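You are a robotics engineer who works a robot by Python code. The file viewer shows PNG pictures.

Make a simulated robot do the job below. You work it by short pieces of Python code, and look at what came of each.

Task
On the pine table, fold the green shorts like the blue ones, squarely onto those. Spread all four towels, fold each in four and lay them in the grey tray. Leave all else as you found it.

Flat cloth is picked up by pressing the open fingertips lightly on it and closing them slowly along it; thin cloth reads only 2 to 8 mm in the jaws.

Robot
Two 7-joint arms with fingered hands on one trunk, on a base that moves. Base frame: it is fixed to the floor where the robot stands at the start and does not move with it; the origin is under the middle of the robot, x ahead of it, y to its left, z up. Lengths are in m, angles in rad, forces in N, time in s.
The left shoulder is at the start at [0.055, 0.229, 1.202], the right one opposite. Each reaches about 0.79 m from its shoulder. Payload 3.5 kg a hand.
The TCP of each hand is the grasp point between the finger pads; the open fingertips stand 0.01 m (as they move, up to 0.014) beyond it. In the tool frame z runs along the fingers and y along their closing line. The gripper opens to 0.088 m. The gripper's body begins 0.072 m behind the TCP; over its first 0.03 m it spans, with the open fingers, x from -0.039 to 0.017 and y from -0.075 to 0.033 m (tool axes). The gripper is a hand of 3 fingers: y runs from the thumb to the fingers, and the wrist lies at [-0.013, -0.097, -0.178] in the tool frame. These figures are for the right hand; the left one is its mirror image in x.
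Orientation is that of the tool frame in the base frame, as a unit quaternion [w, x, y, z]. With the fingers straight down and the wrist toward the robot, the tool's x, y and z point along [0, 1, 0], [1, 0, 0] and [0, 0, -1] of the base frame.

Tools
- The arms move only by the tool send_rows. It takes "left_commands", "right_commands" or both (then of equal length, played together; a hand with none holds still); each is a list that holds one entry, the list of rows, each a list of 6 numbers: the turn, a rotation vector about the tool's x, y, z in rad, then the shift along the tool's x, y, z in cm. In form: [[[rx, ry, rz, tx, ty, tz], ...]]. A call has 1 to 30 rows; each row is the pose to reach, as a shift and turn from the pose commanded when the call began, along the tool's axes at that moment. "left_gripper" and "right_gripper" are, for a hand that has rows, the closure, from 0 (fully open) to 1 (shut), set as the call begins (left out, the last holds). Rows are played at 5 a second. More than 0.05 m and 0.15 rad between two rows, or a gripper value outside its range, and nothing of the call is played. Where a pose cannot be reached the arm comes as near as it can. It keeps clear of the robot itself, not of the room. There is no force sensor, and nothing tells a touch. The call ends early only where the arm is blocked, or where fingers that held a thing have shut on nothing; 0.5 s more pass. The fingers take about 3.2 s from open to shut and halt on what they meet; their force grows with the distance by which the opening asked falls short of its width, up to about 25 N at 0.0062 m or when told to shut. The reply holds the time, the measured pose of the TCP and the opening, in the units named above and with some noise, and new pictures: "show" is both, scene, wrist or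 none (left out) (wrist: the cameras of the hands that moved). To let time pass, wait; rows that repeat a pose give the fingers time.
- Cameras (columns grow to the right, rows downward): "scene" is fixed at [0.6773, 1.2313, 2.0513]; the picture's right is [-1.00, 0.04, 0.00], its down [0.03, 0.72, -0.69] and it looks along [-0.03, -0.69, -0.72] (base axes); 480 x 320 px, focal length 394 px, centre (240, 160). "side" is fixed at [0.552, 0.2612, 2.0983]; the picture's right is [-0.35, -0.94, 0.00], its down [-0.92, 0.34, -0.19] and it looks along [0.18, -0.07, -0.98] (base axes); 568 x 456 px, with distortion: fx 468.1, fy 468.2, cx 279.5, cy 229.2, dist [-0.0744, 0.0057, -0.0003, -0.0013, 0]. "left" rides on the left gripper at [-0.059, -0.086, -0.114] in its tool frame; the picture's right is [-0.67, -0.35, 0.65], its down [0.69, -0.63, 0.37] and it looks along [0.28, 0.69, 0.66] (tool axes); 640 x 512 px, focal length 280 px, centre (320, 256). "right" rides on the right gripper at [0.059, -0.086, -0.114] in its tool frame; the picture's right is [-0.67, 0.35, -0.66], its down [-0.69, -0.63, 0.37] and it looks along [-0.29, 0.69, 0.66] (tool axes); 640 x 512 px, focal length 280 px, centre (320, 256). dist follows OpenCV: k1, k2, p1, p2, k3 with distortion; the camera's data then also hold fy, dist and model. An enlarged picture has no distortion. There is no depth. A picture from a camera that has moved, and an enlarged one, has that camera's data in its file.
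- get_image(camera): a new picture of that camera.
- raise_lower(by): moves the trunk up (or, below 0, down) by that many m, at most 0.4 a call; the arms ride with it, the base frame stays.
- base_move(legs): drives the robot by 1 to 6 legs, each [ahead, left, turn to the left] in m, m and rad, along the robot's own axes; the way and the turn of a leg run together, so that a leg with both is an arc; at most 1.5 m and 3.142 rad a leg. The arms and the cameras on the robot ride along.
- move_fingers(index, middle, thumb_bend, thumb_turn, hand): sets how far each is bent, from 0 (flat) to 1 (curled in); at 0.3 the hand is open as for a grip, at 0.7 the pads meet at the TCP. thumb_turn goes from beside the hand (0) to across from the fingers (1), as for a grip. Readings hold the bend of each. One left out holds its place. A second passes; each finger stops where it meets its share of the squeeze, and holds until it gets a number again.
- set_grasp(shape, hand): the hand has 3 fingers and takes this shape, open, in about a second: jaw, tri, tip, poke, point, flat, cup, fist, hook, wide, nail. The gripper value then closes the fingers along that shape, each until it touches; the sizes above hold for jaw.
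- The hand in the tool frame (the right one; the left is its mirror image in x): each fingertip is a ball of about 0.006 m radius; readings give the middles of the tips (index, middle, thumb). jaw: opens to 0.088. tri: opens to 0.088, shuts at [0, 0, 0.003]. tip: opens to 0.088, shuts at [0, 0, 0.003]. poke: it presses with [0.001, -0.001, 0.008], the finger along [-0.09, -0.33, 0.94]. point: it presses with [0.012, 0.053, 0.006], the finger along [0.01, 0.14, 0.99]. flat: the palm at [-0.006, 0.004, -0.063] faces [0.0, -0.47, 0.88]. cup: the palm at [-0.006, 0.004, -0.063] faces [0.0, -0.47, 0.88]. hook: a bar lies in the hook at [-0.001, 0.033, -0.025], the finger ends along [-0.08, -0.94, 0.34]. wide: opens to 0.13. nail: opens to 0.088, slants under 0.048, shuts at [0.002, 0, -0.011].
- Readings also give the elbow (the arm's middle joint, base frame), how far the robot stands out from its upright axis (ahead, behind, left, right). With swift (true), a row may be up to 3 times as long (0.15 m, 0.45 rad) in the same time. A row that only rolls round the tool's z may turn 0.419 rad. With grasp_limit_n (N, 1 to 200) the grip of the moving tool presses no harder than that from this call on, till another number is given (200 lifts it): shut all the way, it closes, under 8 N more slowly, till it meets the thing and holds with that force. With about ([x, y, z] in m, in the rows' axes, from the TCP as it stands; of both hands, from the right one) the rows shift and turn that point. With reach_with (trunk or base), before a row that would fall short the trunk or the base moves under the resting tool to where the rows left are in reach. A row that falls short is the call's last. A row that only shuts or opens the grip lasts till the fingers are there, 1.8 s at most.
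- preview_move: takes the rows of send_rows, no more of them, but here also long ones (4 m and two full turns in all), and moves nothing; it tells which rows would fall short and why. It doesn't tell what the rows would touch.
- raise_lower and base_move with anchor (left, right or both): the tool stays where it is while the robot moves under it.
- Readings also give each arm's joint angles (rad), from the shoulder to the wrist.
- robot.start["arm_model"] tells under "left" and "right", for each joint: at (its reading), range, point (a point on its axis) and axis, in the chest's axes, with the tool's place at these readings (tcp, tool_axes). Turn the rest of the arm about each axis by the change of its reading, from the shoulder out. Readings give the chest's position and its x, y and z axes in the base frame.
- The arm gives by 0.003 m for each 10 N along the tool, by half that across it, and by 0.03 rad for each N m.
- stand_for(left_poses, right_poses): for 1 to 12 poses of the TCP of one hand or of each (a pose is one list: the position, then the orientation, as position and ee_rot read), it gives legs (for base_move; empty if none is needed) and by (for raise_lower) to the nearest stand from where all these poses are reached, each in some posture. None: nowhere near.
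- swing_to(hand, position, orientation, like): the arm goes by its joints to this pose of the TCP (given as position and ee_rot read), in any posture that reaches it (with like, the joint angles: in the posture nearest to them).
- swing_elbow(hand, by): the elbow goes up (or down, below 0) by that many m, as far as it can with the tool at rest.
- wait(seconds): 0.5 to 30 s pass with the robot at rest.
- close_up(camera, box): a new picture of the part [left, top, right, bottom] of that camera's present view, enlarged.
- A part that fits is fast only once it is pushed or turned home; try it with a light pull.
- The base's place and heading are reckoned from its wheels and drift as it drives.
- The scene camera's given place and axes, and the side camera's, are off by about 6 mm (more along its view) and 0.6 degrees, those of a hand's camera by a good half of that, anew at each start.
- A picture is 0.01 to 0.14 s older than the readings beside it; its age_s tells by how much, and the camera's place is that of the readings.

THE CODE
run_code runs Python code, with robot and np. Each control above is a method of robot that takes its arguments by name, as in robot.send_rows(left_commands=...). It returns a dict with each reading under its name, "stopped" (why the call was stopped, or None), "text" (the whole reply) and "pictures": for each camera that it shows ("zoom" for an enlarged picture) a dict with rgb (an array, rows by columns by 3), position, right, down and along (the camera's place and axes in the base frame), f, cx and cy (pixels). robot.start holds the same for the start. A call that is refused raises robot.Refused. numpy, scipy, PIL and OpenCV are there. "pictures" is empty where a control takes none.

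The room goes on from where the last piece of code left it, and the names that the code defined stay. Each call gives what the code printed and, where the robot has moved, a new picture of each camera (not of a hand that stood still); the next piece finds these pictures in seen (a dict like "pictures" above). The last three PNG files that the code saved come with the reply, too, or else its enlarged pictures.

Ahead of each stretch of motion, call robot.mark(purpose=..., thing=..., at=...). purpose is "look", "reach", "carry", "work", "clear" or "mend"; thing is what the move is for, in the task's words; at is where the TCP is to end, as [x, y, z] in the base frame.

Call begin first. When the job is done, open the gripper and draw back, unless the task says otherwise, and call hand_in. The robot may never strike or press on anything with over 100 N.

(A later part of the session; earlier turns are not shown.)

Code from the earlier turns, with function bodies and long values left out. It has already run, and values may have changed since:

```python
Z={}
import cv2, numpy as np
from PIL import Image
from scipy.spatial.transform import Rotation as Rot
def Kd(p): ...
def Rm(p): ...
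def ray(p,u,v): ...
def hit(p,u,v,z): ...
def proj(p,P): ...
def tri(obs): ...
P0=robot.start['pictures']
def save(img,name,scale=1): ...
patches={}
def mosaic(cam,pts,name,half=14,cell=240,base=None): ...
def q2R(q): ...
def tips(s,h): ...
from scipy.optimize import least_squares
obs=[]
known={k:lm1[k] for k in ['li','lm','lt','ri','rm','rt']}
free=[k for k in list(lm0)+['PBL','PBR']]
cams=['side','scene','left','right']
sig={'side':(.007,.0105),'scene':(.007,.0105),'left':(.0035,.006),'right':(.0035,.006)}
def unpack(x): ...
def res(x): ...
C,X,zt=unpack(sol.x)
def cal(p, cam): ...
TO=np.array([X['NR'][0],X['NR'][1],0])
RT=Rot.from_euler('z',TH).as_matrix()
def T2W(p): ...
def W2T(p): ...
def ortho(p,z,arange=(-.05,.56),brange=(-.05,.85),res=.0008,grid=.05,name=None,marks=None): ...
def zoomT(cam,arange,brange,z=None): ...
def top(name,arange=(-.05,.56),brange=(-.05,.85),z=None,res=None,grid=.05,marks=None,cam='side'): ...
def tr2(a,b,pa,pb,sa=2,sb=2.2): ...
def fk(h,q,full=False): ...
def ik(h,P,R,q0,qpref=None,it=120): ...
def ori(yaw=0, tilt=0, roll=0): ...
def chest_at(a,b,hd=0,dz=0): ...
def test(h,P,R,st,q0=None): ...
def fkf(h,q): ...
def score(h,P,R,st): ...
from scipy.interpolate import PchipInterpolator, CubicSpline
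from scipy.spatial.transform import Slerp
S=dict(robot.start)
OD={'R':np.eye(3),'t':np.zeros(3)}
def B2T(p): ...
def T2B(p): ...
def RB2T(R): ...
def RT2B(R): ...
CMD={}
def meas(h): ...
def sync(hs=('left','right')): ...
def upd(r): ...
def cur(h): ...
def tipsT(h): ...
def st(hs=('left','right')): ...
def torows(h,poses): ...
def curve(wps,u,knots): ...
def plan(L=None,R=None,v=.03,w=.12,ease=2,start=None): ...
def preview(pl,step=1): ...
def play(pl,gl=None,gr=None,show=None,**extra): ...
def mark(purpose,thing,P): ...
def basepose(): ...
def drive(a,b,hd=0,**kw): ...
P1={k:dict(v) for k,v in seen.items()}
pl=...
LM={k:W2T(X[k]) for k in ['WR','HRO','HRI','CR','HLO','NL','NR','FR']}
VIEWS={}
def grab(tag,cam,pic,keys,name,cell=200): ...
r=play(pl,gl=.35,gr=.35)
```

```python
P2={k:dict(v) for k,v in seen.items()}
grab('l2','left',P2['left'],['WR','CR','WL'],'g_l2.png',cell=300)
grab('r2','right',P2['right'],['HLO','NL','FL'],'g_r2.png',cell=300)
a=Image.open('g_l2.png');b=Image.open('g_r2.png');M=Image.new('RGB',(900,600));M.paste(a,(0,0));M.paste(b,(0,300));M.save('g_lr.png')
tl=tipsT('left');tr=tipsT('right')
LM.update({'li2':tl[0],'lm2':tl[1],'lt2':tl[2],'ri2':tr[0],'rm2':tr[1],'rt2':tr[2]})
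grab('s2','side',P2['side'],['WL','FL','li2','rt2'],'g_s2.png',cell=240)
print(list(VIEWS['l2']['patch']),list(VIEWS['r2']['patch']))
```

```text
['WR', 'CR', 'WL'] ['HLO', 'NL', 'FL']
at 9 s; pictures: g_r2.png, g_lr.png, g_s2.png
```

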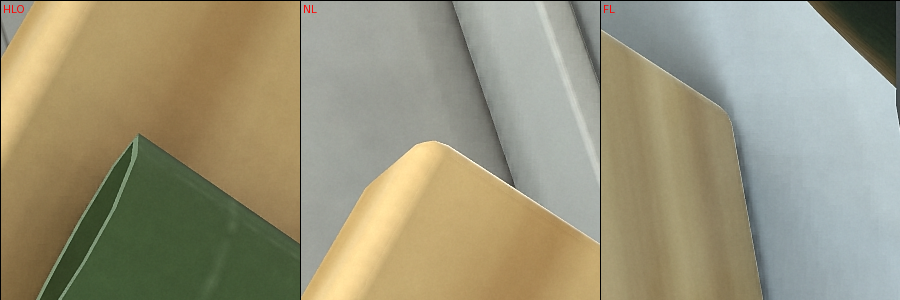

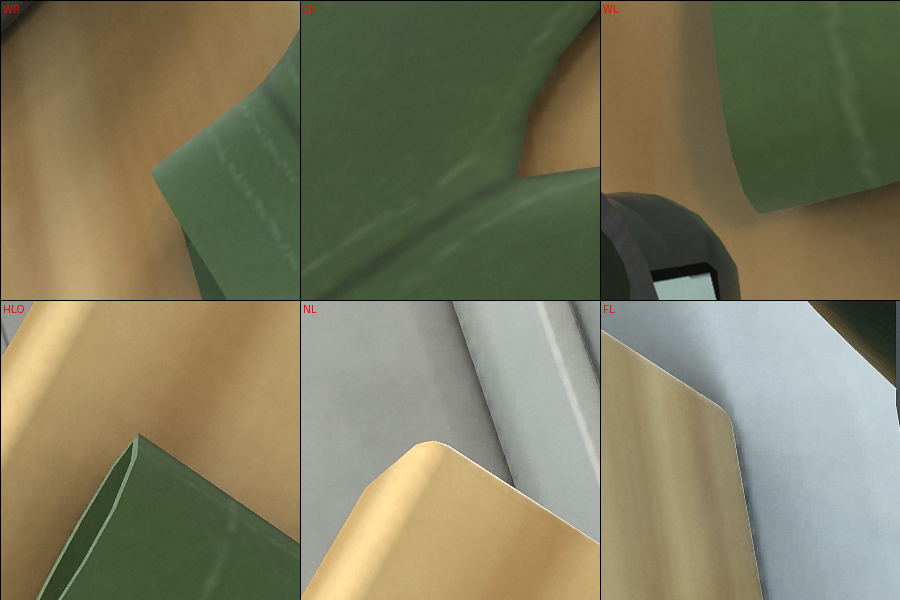

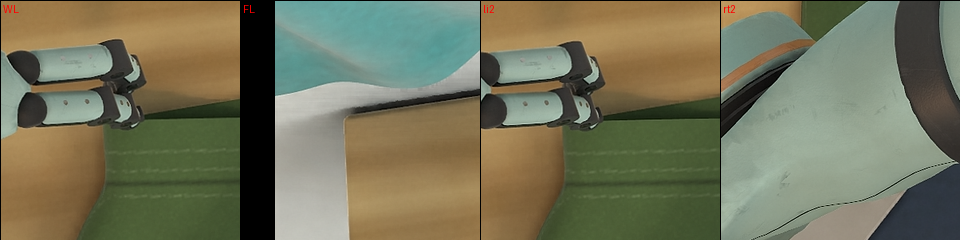

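```python
OBS=[]  # (cam, pic(nominal pose, believed frame), stand, key, normalized xy, sigma_m)
for cam,k,n in obs:
    if (cam,k)==('scene','PBR'): continue
    OBS.append((cam,P0[cam],0,k,n,.003 if k in known else (.0022 if k in('NR','NL','FR','WR','PBL','PBR') else .0011)))
def addv(tag,stand,pk,sg=.0011):
    V=VIEWS[tag]
    for k,(u,v) in pk.items():
        z,ox,oy=V['patch'][k]
        n=np.array([(u+ox+.5-z['cx'])/z['f'],(v+oy+.5-z['cy'])/z['f'],1.])
        c=Rm(V['pic'])@(Rm(z).T@n)
        OBS.append((V['cam'],V['pic'],stand,k,c[:2]/c[2],.003 if k[0].islower() else (.002 if k in('NL','FL','NR','FR','CR') else sg)))
addv('l1',1,{'WR':(111,125),'CR':(314,137),'HLO':(523,153),'NL':(718,153),'WL':(110,320),'FL':(302,323)})
addv('r1',1,{'WR':(93,88),'CR':(293,90),'WL':(484,91),'FL':(680,89)})
addv('l2',1,{'WR':(152,172),'CR':(519,178),'WL':(758,212)},.0008)
addv('r2',1,{'HLO':(139,134),'NL':(437,140),'FL':(731,112)},.0008)
addv('s2',1,{'FL':(345,117),'li2':(588,117)})
VIEWS['s0']={'cam':'side','pic':P0['side'],'patch':{'WL':(Z['s3'],0,0)}}; addv('s0',0,{'WL':(319/2,145/2)})
KN={k:(0,v) for k,v in known.items()}; KN['li2']=(1,tips(S,'left')[0])
for cam,dd in {'left':[(316,266),(299,281),(368,384)],'right':[(324,260),(339,273),(276,368)]}.items():
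    print(cam,proj(P2[cam],tips(S,cam)),dd)
FREE=free+['WL','FL']; X0={**X,'WL':T2W(LM['WL']),'FL':T2W(LM['FL'])}
def odo(o):
    R=Rot.from_euler('z',o[2]).as_matrix(); c=np.array([.6,.6,0]); return R,c-R@c+np.array([o[0],o[1],0])
def unpack2(x):
    C={c:x[6*i:6*i+6] for i,c in enumerate(cams)}
    Xd={k:x[28+3*i:31+3*i] for i,k in enumerate(FREE)}
    return C,Xd,x[24:27],x[27]
RN={}
def res2(x):
    C,Xd,o,zt=unpack2(x); r=[]; O={0:(np.eye(3),np.zeros(3)),1:odo(o)}
    dR={c:Rot.from_rotvec(C[c][3:]).as_matrix() for c in cams}
    for j,(cam,p,sn,k,n,sg) in enumerate(OBS):
        if j not in RN: RN[j]=Rm(p)
        Xw=Xd[k] if k in Xd else O[KN[k][0]][0]@KN[k][1]+O[KN[k][0]][1]
        if cam in('left','right'):
            Xb=O[sn][0].T@(Xw-O[sn][1]); c=dR[cam]@(RN[j]@(Xb-p['position'])-C[cam][:3])
        else: c=dR[cam]@RN[j]@(Xw-p['position']-C[cam][:3])
        s_=np.hypot(sg/c[2],.0012 if cam in('left','right') else 0)
        r+=list((c[:2]/c[2]-n)/s_)
    for c in cams: r+=list(C[c][:3]/sig[c][0]*1.3)+list(C[c][3:]/sig[c][1]*1.3)
    for k in ['NR','FR','NL','FL']: r.append((Xd[k][2]-zt+.0015)/.0015)
    for k in ['HRO','HRI','CR','HLO']: r.append((Xd[k][2]-zt-.004)/.002)
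    for k in ['Y3','Y4','Y2']: r.append((Xd[k][2]-Xd['Y1'][2])/.001)
    return np.array(r)
x0=np.r_[np.zeros(27),.865,np.concatenate([X0[k] for k in FREE])]
sol2=least_squares(res2,x0,loss='soft_l1'); C2,X2,o2,zt2=unpack2(sol2.x)
cov=np.linalg.inv(sol2.jac.T@sol2.jac); sd_=np.sqrt(np.diag(cov))
print('zt',zt2,sd_[27],'odo',o2,sd_[24:27],'cost',sol2.cost)
for i,c in enumerate(cams): print(c,C2[c],sd_[6*i:6*i+6])
for k in FREE: print(k,W2T(X2[k]))
r=res2(sol2.x); print([(o[0],o[2],o[3],np.round(r[2*i:2*i+2],1)) for i,o in enumerate(OBS) if np.abs(r[2*i:2*i+2]).max()>1.5])
```

```text
left [[317.9778 261.7857]
 [303.4027 276.0118]
 [363.4    368.5683]] [(316, 266), (299, 281), (368, 384)]
right [[321.9535 261.9902]
 [338.1871 274.889 ]
 [279.4359 364.2678]] [(324, 260), (339, 273), (276, 368)]
zt 0.8640360734535302 0.0023541602225161896 odo [-0.0005 -0.0014 -0.0099] [0.002  0.0018 0.0037] cost 13.368536902144617
side [ 0.0008 -0.0004  0.0049 -0.0006 -0.0065  0.0027] [0.0034 0.003  0.0027 0.0031 0.0026 0.0027]
scene [-0.0003  0.0008  0.0015 -0.0008  0.0068 -0.0003] [0.0037 0.0038 0.0039 0.0029 0.0025 0.003 ]
left [ 0.0006 -0.0039  0.007  -0.0024  0.0024  0.0074] [0.0017 0.0022 0.0019 0.003  0.0025 0.0027]
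right [-0.0005 -0.0001 -0.0013  0.002  -0.0019 -0.0015] [0.0017 0.0016 0.0017 0.0031 0.0027 0.0023]
NR [ 0.0006 -0.0001  0.8622]
FR [0.5174 0.0005 0.8622]
NL [0.0023 0.7962 0.8625]
WR [0.3436 0.4019 0.871 ]
HRO [0.0151 0.3167 0.8706]
HRI [0.0148 0.5103 0.8688]
CR [0.1442 0.5378 0.8653]
HLO [0.015  0.76   0.8697]
Y1 [ 0.233  -0.4681  0.8259]
Y3 [ 0.0979 -0.3242  0.8259]
Y4 [-0.0444 -0.4591  0.826 ]
Y2 [ 0.0902 -0.6049  0.8262]
PBL [0.4325 0.2519 1.1336]
PBR [0.4438 0.0221 1.1447]
WL [0.3424 0.6697 0.8764]
FL [0.5177 0.7961 0.8621]
[]
at 9 s; pictures: none, as the robot has not moved
```

```python
CAL={c:C2[c].copy() for c in cams}; ZT=0.864
def setod(o):
    R,t=odo(o)   # true W = R@B+t
    OD['R']=RT.T@R@RT; OD['t']=W2T(R@TO+t); OD['o']=np.array(o)
setod(o2)
def hcal(p,cam,base=None):
    # corrected (true world) copy of a hand camera picture; base = the full picture if p is a zoom
    R0=Rm(base or p); d=CAL[cam]; R1=Rot.from_rotvec(d[3:]).as_matrix()@R0; D=R1.T@R0
    Ro,to=odo(OD['o']); q=dict(p)
    q['right'],q['down'],q['along']=(Ro@D@Rm(p).T).T; q['position']=Ro@(np.array(p['position'])+R0.T@d[:3])+to
    return q
def fix(p,cam,base=None): return hcal(p,cam,base) if cam in('left','right') else cal(p,cam)
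print(basepose())
mark('reach','green shorts',[.319,.655,.8725])
pl=plan(L=[([.319,.655,.90],ori(-75)),([.319,.655,.8725],ori(-75))],R=[([.038,.740,.90],ori(80)),([.038,.740,.8725],ori(80))],v=.014,ease=3)
r=play(pl,gl=.5,gr=.5); st(); print(S['left_fingertips'],S['right_fingertips'])
```

```text
(np.float64(-0.280075910094971), np.float64(0.4439819720907931), np.float64(-0.0018969826904284392))
left T [0.3183 0.6545 0.8749] err [-0.7 -0.5  2.4] [ 0.002  0.002 -0.002] open 0.0432 bend [0.5, 0.5, 0.5, 1.0] 
    q [1.309, 0.887, -1.337, 1.059, 2.468, -1.117, -0.846] elbow [0.04 0.84 1.13] tipz [0.872  0.8715 0.8737]
right T [0.0365 0.7381 0.8748] err [-1.5 -1.9  2.3] [-0.002  0.004  0.001] open 0.0439 bend [0.5, 0.5, 0.5, 1.0] 
    q [1.689, -0.119, -1.576, 1.272, 1.414, -0.787, 0.735] elbow [0.05 0.36 1.14] tipz [0.8717 0.8718 0.8724]
t 11.3 chest [-0.2707  0.4485  1.1701]
[[-0.0045, 0.0276, 0.0029], [0.0085, 0.0275, 0.0033], [0.0001, -0.0277, 0.0013]] [[0.0042, 0.0283, 0.003], [-0.0089, 0.0284, 0.0029], [-0.0006, -0.029, 0.0025]]
at 11 s; pictures: scene, right, left, side
```

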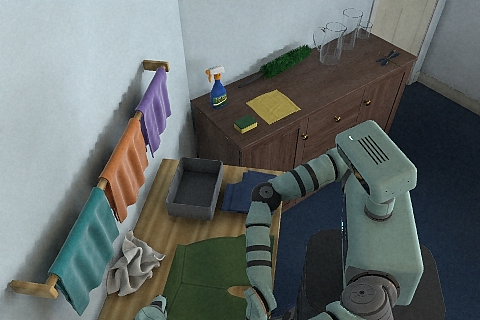

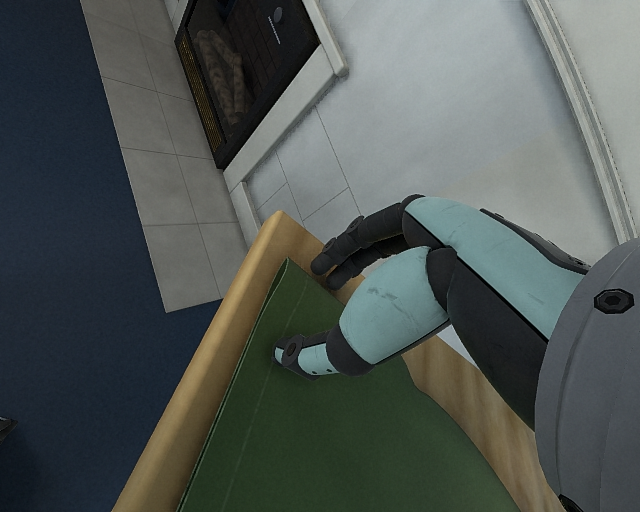

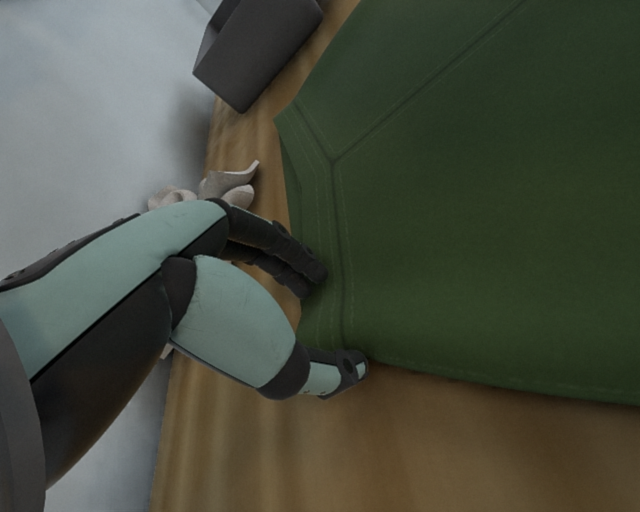

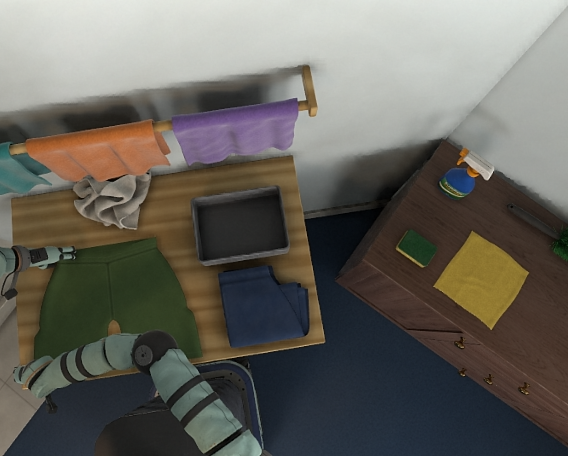

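```python
def hold(hs,n,dz=0):
    out={}
    for h in hs:
        P,R=cur(h); d=np.broadcast_to(dz,(n,)) if np.ndim(dz)==0 else dz
        out[h]=[(P+[0,0,d[i]],R) for i in range(n)]
    return out
BOTH=('left','right')
r=play(hold(BOTH,2,[-.003,-.0045])); st()
r=play(hold(BOTH,9),gl=1,gr=1); st(); print(S['left_fingertips'],S['right_fingertips'])
```

```text
left T [0.3182 0.654  0.8723] err [-0.8 -1.   4.3] [ 0.     0.    -0.002] open 0.0432 bend [0.5, 0.51, 0.5, 1.0] 
    q [1.304, 0.88, -1.333, 1.051, 2.466, -1.114, -0.853] elbow [0.04 0.84 1.13] tipz [0.8694 0.8696 0.871 ]
right T [0.036  0.7379 0.8711] err [-2.  -2.1  3.1] [-0.002  0.004  0.001] open 0.0439 bend [0.5, 0.5, 0.5, 1.0] 
    q [1.681, -0.124, -1.581, 1.264, 1.407, -0.782, 0.731] elbow [0.04 0.37 1.14] tipz [0.868  0.8681 0.869 ]
t 11.9 chest [-0.2716  0.4482  1.1702]
left T [0.3183 0.6537 0.8726] err [-0.7 -1.3  4.6] [ 0.     0.    -0.004] open 0.0 bend [0.69, 0.71, 0.7, 1.0] 
    q [1.304, 0.88, -1.333, 1.049, 2.466, -1.115, -0.853] elbow [0.04 0.84 1.13] tipz [0.8686 0.8697 0.8695]
right T [0.0365 0.7378 0.8716] err [-1.5 -2.2  3.6] [-0.002  0.002 -0.001] open 0.0 bend [0.71, 0.71, 0.68, 1.0] 
    q [1.681, -0.124, -1.58, 1.262, 1.408, -0.784, 0.73] elbow [0.04 0.37 1.14] tipz [0.8684 0.8674 0.8688]
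t 15.8 chest [-0.2716  0.4479  1.1701]
[[-0.0043, 0.0033, 0.004], [0.01, 0.0028, 0.0029], [-0.0001, -0.011, 0.0031]] [[0.0047, 0.0006, 0.0032], [-0.0096, 0.0028, 0.0042], [-0.0016, -0.0102, 0.0028]]
at 16 s; pictures: scene, right, left, side
```

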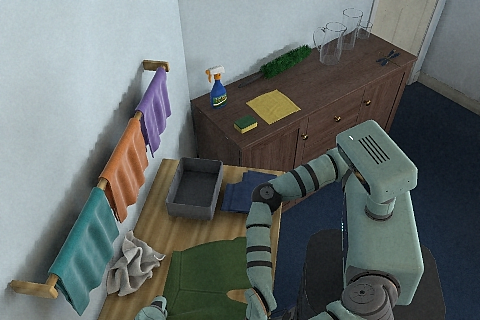

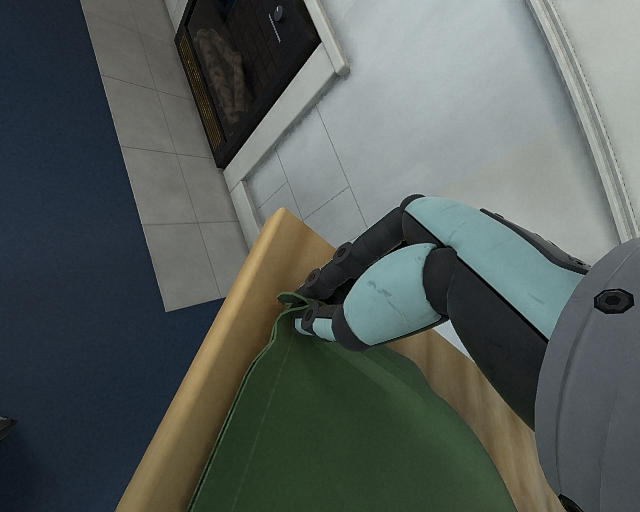

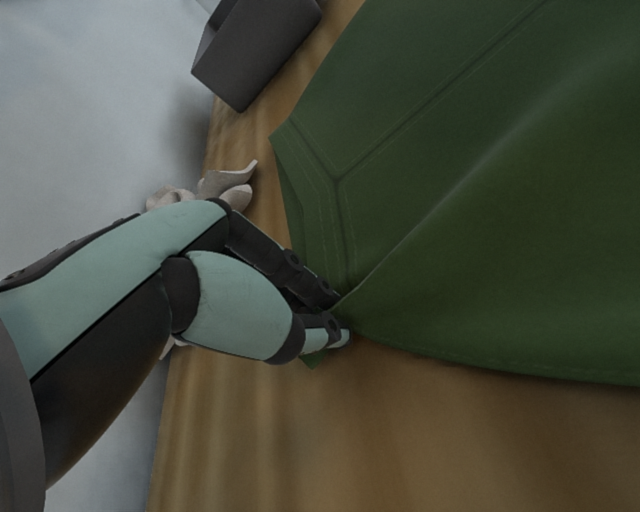

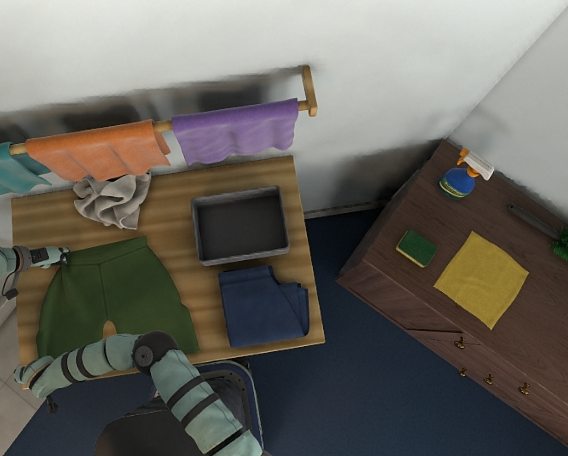

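```python
top('t0.png',(-.05,.42),(.25,.85))
a=robot.close_up(camera='right',box=[240,240,400,368])['pictures']['zoom']['rgb']; b=robot.close_up(camera='left',box=[250,250,410,378])['pictures']['zoom']['rgb']
save(np.hstack([b,a]),'h.png')
```

```text
at 20 s; pictures: t0.png, h.png
```

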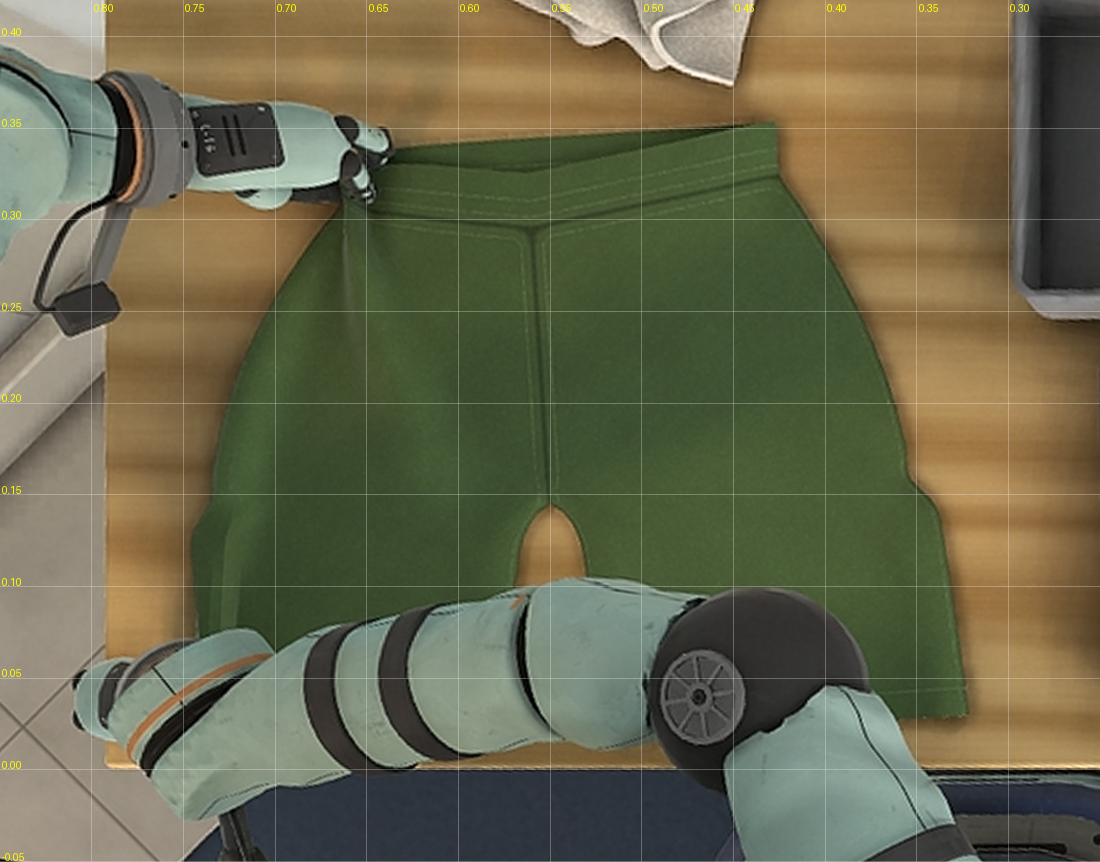

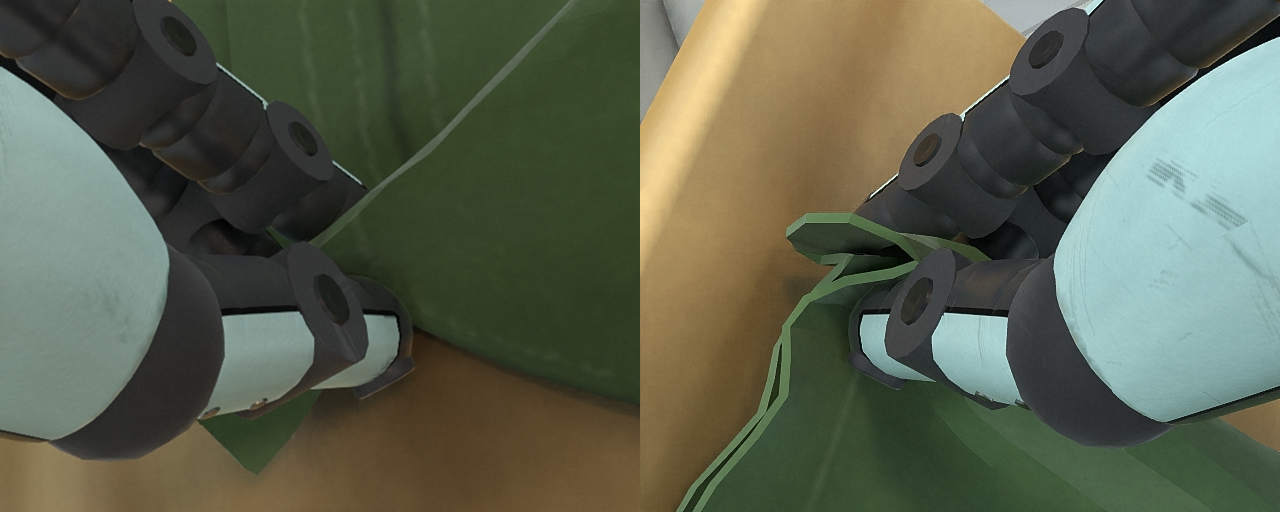

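```python
def arc(P0_,P1_,H,R0,R1,n=8):
    P0_=np.array(P0_,float);P1_=np.array(P1_,float); sl=Slerp([0,1],Rot.from_matrix([R0,R1])); out=[]
    for i in range(1,n+1):
        th=np.pi*i/n; s=(1-np.cos(th))/2
        P=P0_+(P1_-P0_)*s+[0,0,H*np.sin(th)]
        out.append((P,sl(i/n).as_matrix()))
    return out
Lw=arc(cur('left')[0]+[0,0,.003],[.329,.457,.884],.088,ori(-75),ori(-70,-20,8))
Rw=arc(cur('right')[0]+[0,0,.003],[.053,.356,.884],.172,ori(80),ori(84,22))
pl=plan(L=Lw,R=Rw,v=.024,ease=3); print(len(pl['left'])); r=preview(pl)
```

```text
27
every row is in reach
left fingertips at the last pose, as now bent (base frame): [[0.863, 0.547, 0.88], [0.877, 0.549, 0.883], [0.866, 0.561, 0.886]]
right fingertips at the last pose, as now bent (base frame): [[0.572, 0.503, 0.883], [0.586, 0.501, 0.883], [0.577, 0.492, 0.879]]
at 23 s; pictures: scene, side
```

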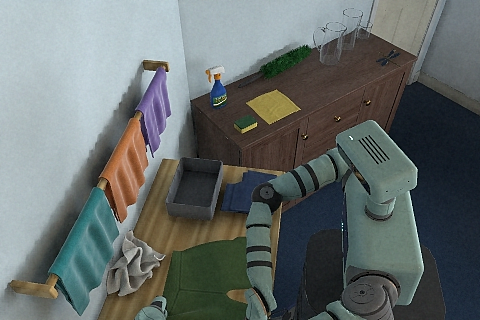

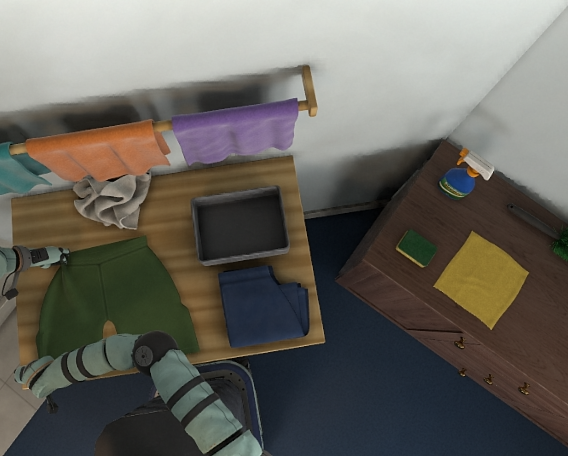

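```python
mark('work','green shorts',[.053,.356,.884])
def part(pl,i,j): return {h:x[i:j] for h,x in pl.items()}
r=play(part(pl,0,20)); st(); top('t0.png',(-.05,.42),(.25,.85))
```

```text
left T [0.3263 0.4814 0.9458] err [-1.3 -2.9  2.8] [-0.002 -0.002 -0.002] open 0.0 bend [0.69, 0.71, 0.7, 1.0] 
    q [1.71, 0.527, -1.602, 1.021, 2.225, -1.129, -0.23] elbow [0.09 0.71 1.2 ] tipz [0.9407 0.9434 0.9457]
right T [0.0491 0.4048 1.003 ] err [-1.9 -4.3  2. ] [ 0.001 -0.002 -0.003] open 0.0 bend [0.71, 0.7, 0.68, 1.0] 
    q [1.419, 1.262, -1.363, 2.426, 1.559, -0.513, 0.208] elbow [-0.01 -0.02  1.2 ] tipz [1.0001 0.9998 0.9972]
t 27.3 chest [-0.271   0.4458  1.1704]
at 27 s; pictures: scene, right, left, side, t0.png
```

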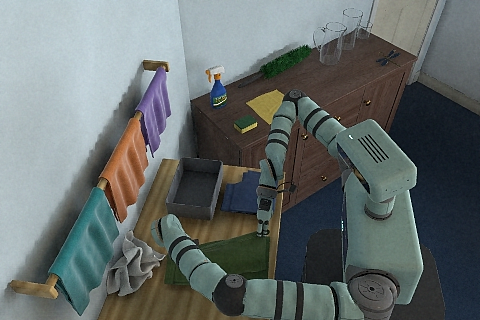

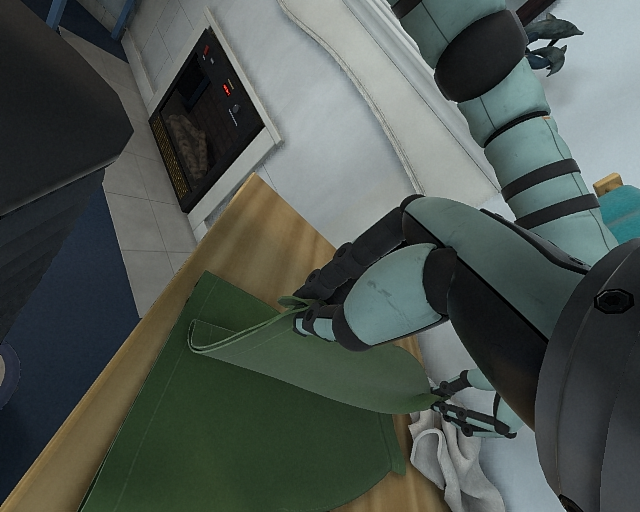

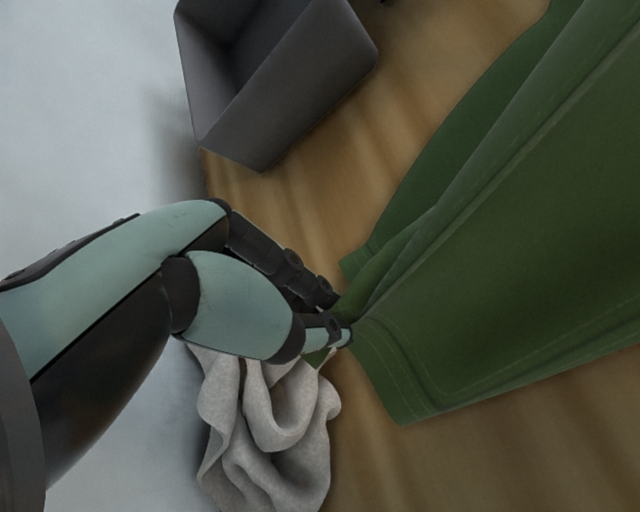

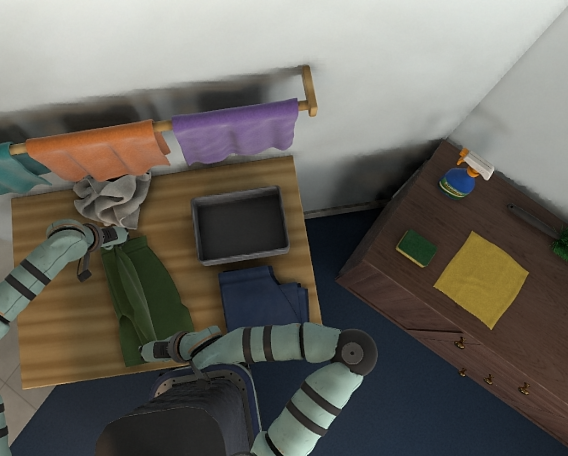

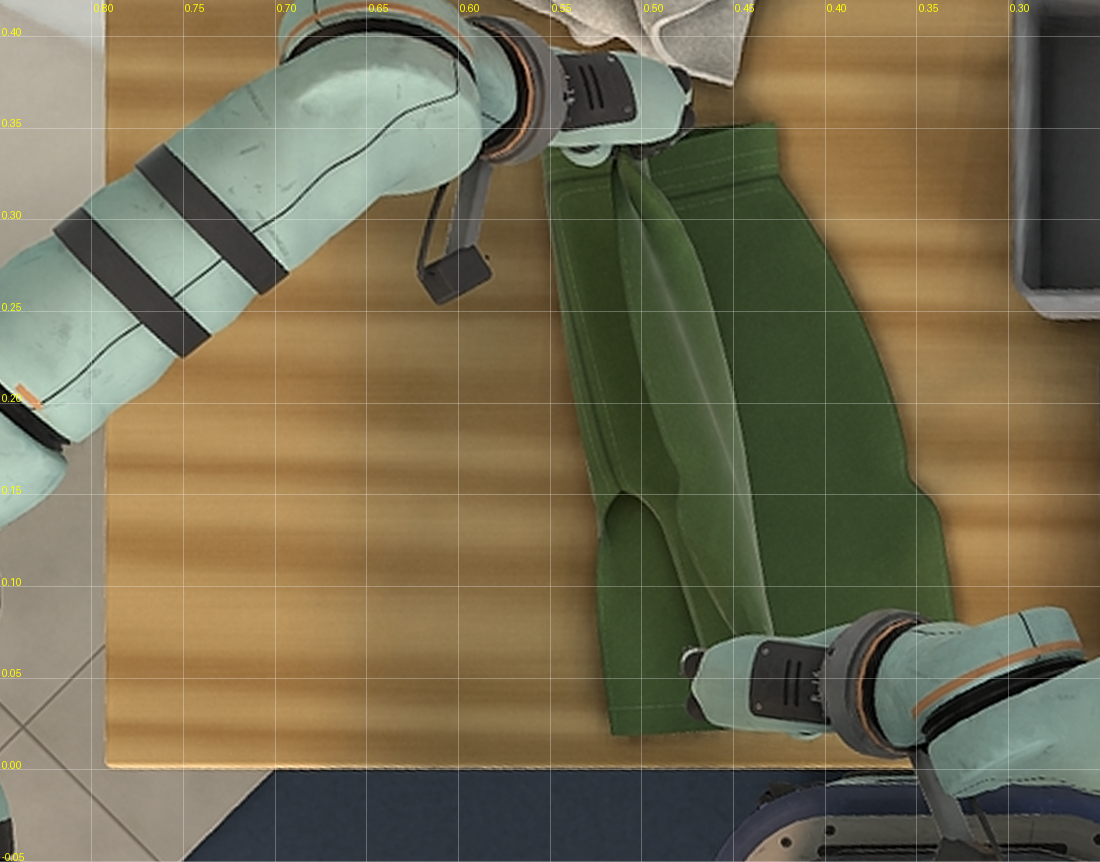

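```python
zr=robot.close_up(camera='right',box=[150,250,460,498])['pictures']['zoom']; save(zr['rgb'],'a.png',1.5)
zs=robot.close_up(camera='scene',box=[150,205,300,305])['pictures']['zoom']; save(zs['rgb'],'b.png',2)
pr=hcal(seen['right'],'right')
for u,v in [(190,350),(193,319),(206,270)]: print(W2T(hit(pr,u,v,ZT+.008)),W2T(hit(pr,u,v,ZT+.025)))
```

```text
[0.0395 0.43   0.872 ] [0.0345 0.4194 0.889 ]
[0.0296 0.4559 0.872 ] [0.0253 0.4432 0.889 ]
[0.017  0.5123 0.872 ] [0.0138 0.4952 0.889 ]
at 27 s; pictures: a.png, b.png
```

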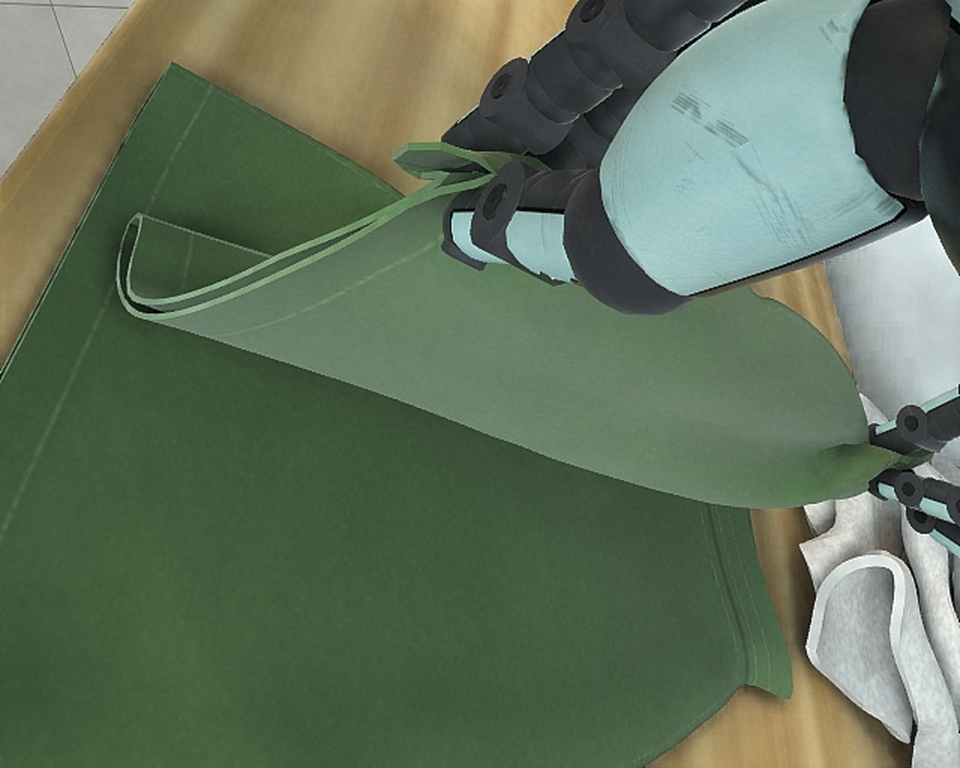

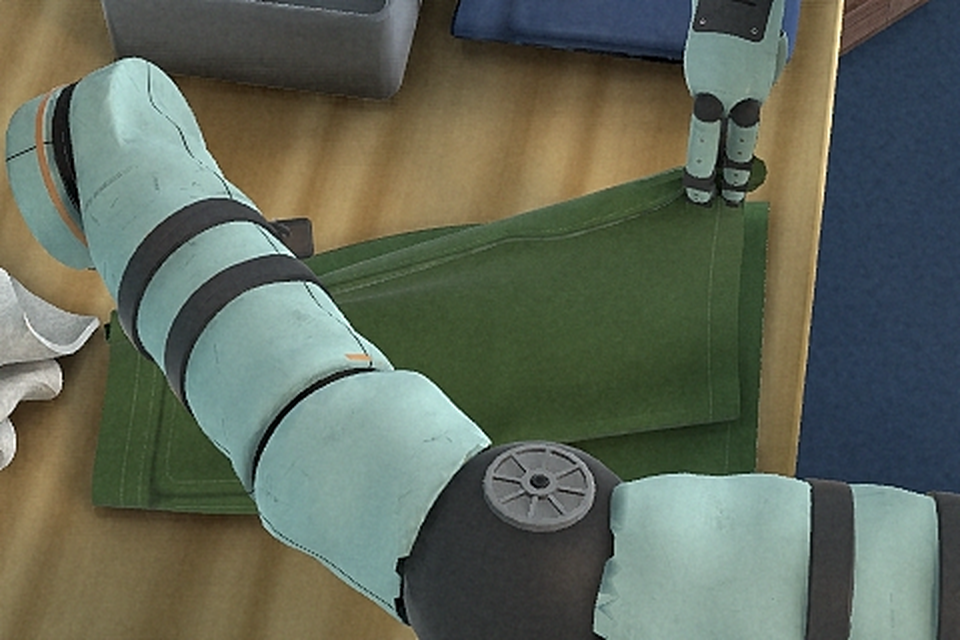

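```python
mark('mend','green shorts',[.046,.535,1.055])
pl=plan(L=[([.325,.515,.962],ori(-72,-6,4)),([.322,.556,.964],ori(-72,-5,4))],R=[([.049,.46,1.048],ori(82,10)),([.045,.538,1.055],ori(82,8))],v=.024,ease=2)
r=play(pl); st(); top('t0.png',(-.05,.42),(.25,.85))
zr=robot.close_up(camera='right',box=[130,230,460,498])['pictures']['zoom']; save(zr['rgb'],'a.png',1.3)
```

```text
left T [0.3211 0.5545 0.9669] err [-0.9 -1.5  2.9] [ 0.005 -0.001 -0.001] open 0.0 bend [0.69, 0.71, 0.7, 1.0] 
    q [1.6, 0.827, -1.466, 1.257, 2.255, -1.054, -0.375] elbow [0.06 0.8  1.2 ] tipz [0.9623 0.9646 0.9648]
right T [0.0432 0.5354 1.0567] err [-1.8 -2.6  1.7] [0.    0.    0.002] open 0.0 bend [0.71, 0.71, 0.68, 1.0] 
    q [1.831, 0.77, -1.382, 2.194, 1.574, -0.81, 0.784] elbow [0.07 0.13 1.26] tipz [1.0536 1.0529 1.0521]
t 29.4 chest [-0.2705  0.4471  1.1699]
at 30 s; pictures: scene, right, left, side, t0.png, a.png
```

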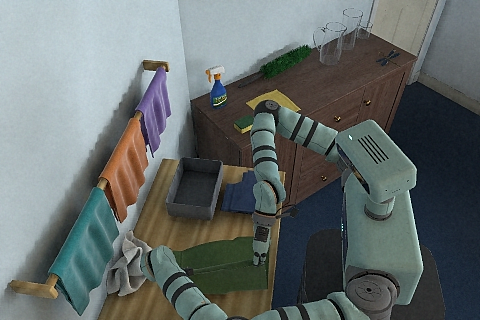

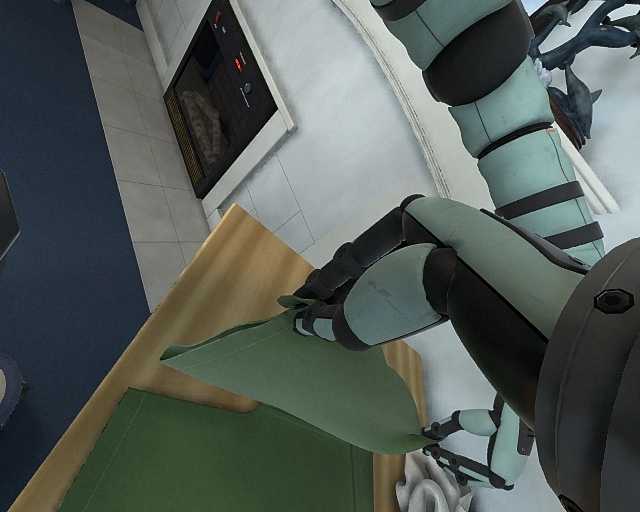

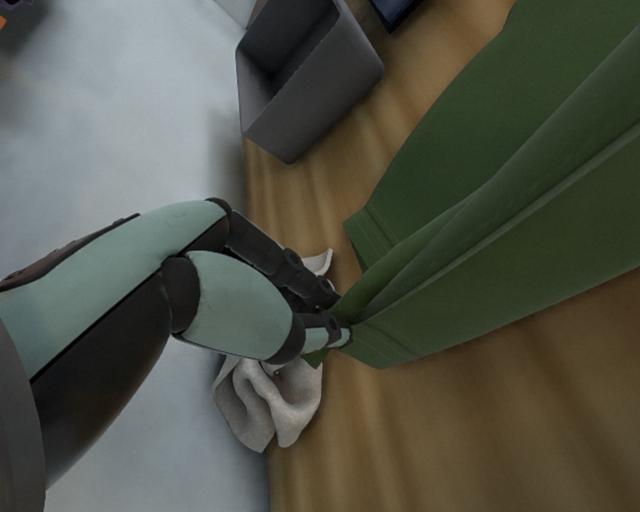

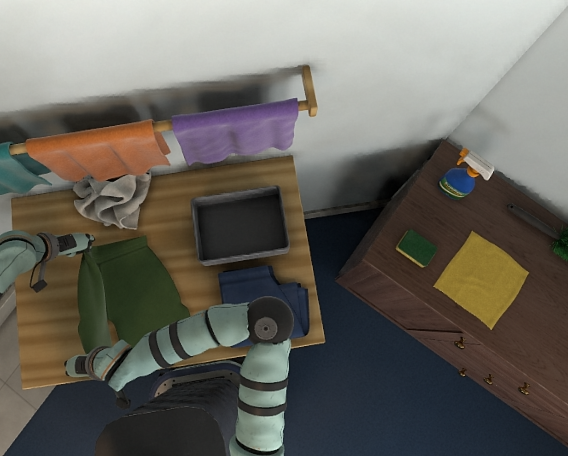

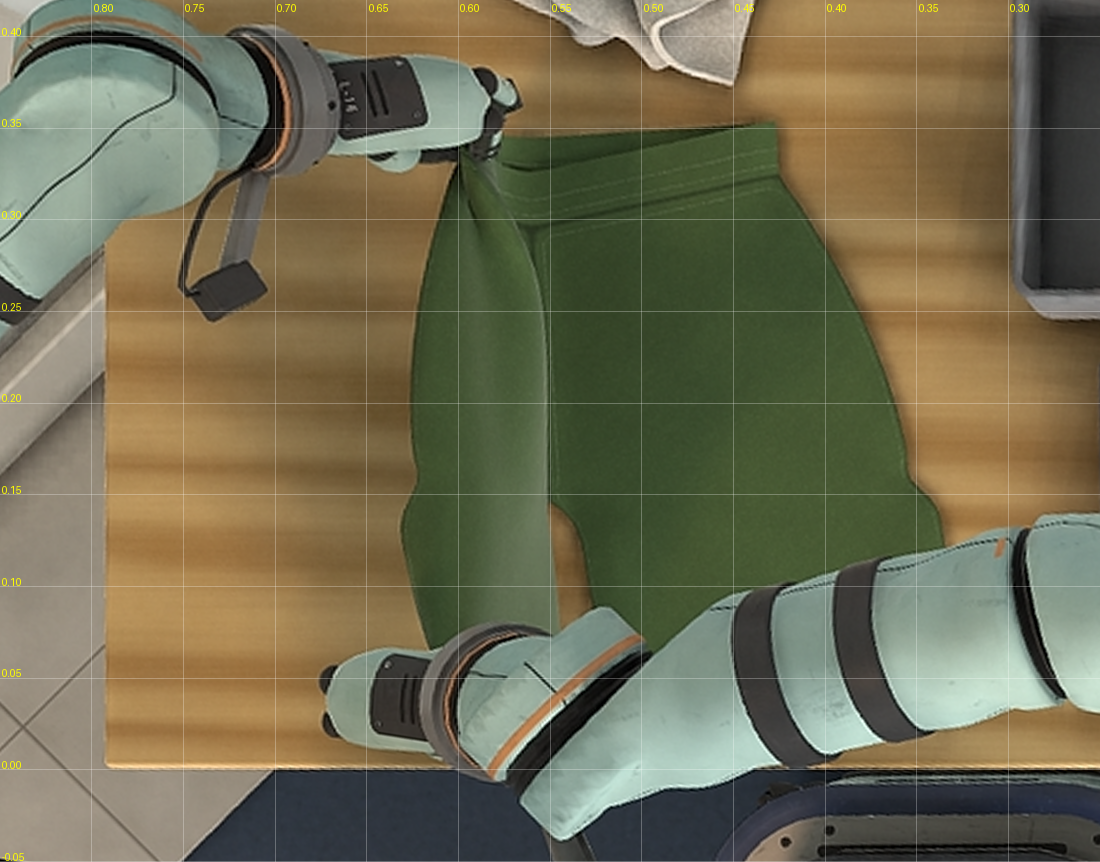

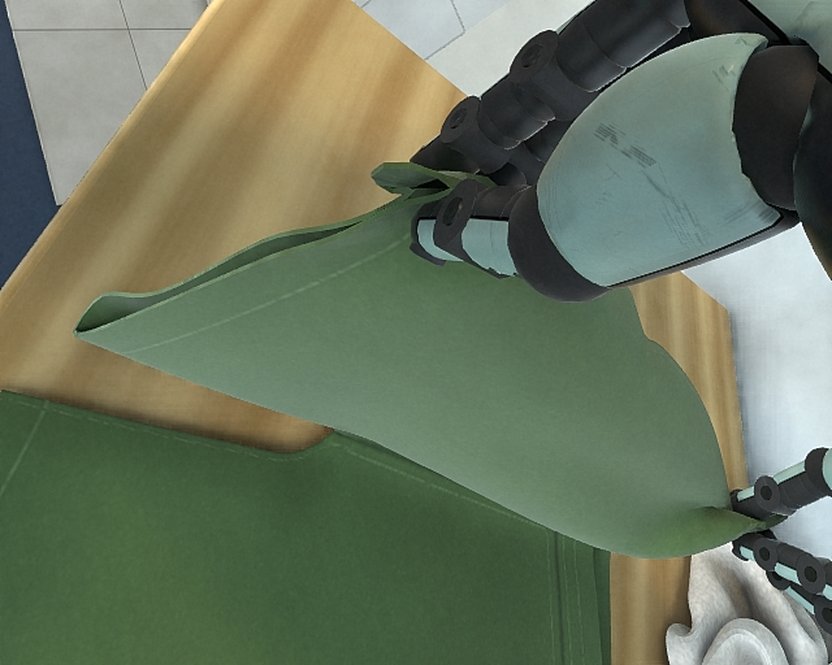

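```python
mark('work','green shorts',[.053,.358,.884])
pl=plan(L=[([.323,.541,.953],ori(-72,-7,4)),([.326,.50,.917],ori(-71,-14,6)),([.329,.459,.884],ori(-70,-20,8))],R=[([.046,.514,1.036],ori(82,10)),([.05,.436,.958],ori(83,17)),([.053,.358,.884],ori(84,22))],v=.018,ease=3)
r=play(pl); st(); top('t0.png',(-.05,.42),(.25,.85))
zs=robot.close_up(camera='scene',box=[150,205,300,305])['pictures']['zoom']; save(zs['rgb'],'b.png',2)
```

```text
left T [0.3286 0.4555 0.8863] err [-0.4 -3.5  2.3] [ 0.005 -0.004 -0.003] open 0.0 bend [0.69, 0.71, 0.7, 1.0] 
    q [1.653, 0.328, -1.641, 0.82, 2.135, -1.127, -0.211] elbow [0.09 0.66 1.16] tipz [0.8809 0.8842 0.8872]
right T [0.052  0.3532 0.8859] err [-1.  -4.8  1.9] [-0.001 -0.    -0.004] open 0.0 bend [0.71, 0.7, 0.68, 1.0] 
    q [1.634, 1.203, -2.164, 2.25, 1.173, 0.243, -0.138] elbow [0.   0.   1.22] tipz [0.883  0.8834 0.8795]
t 34.1 chest [-0.2705  0.4451  1.1691]
at 34 s; pictures: scene, right, left, side, t0.png, b.png
```

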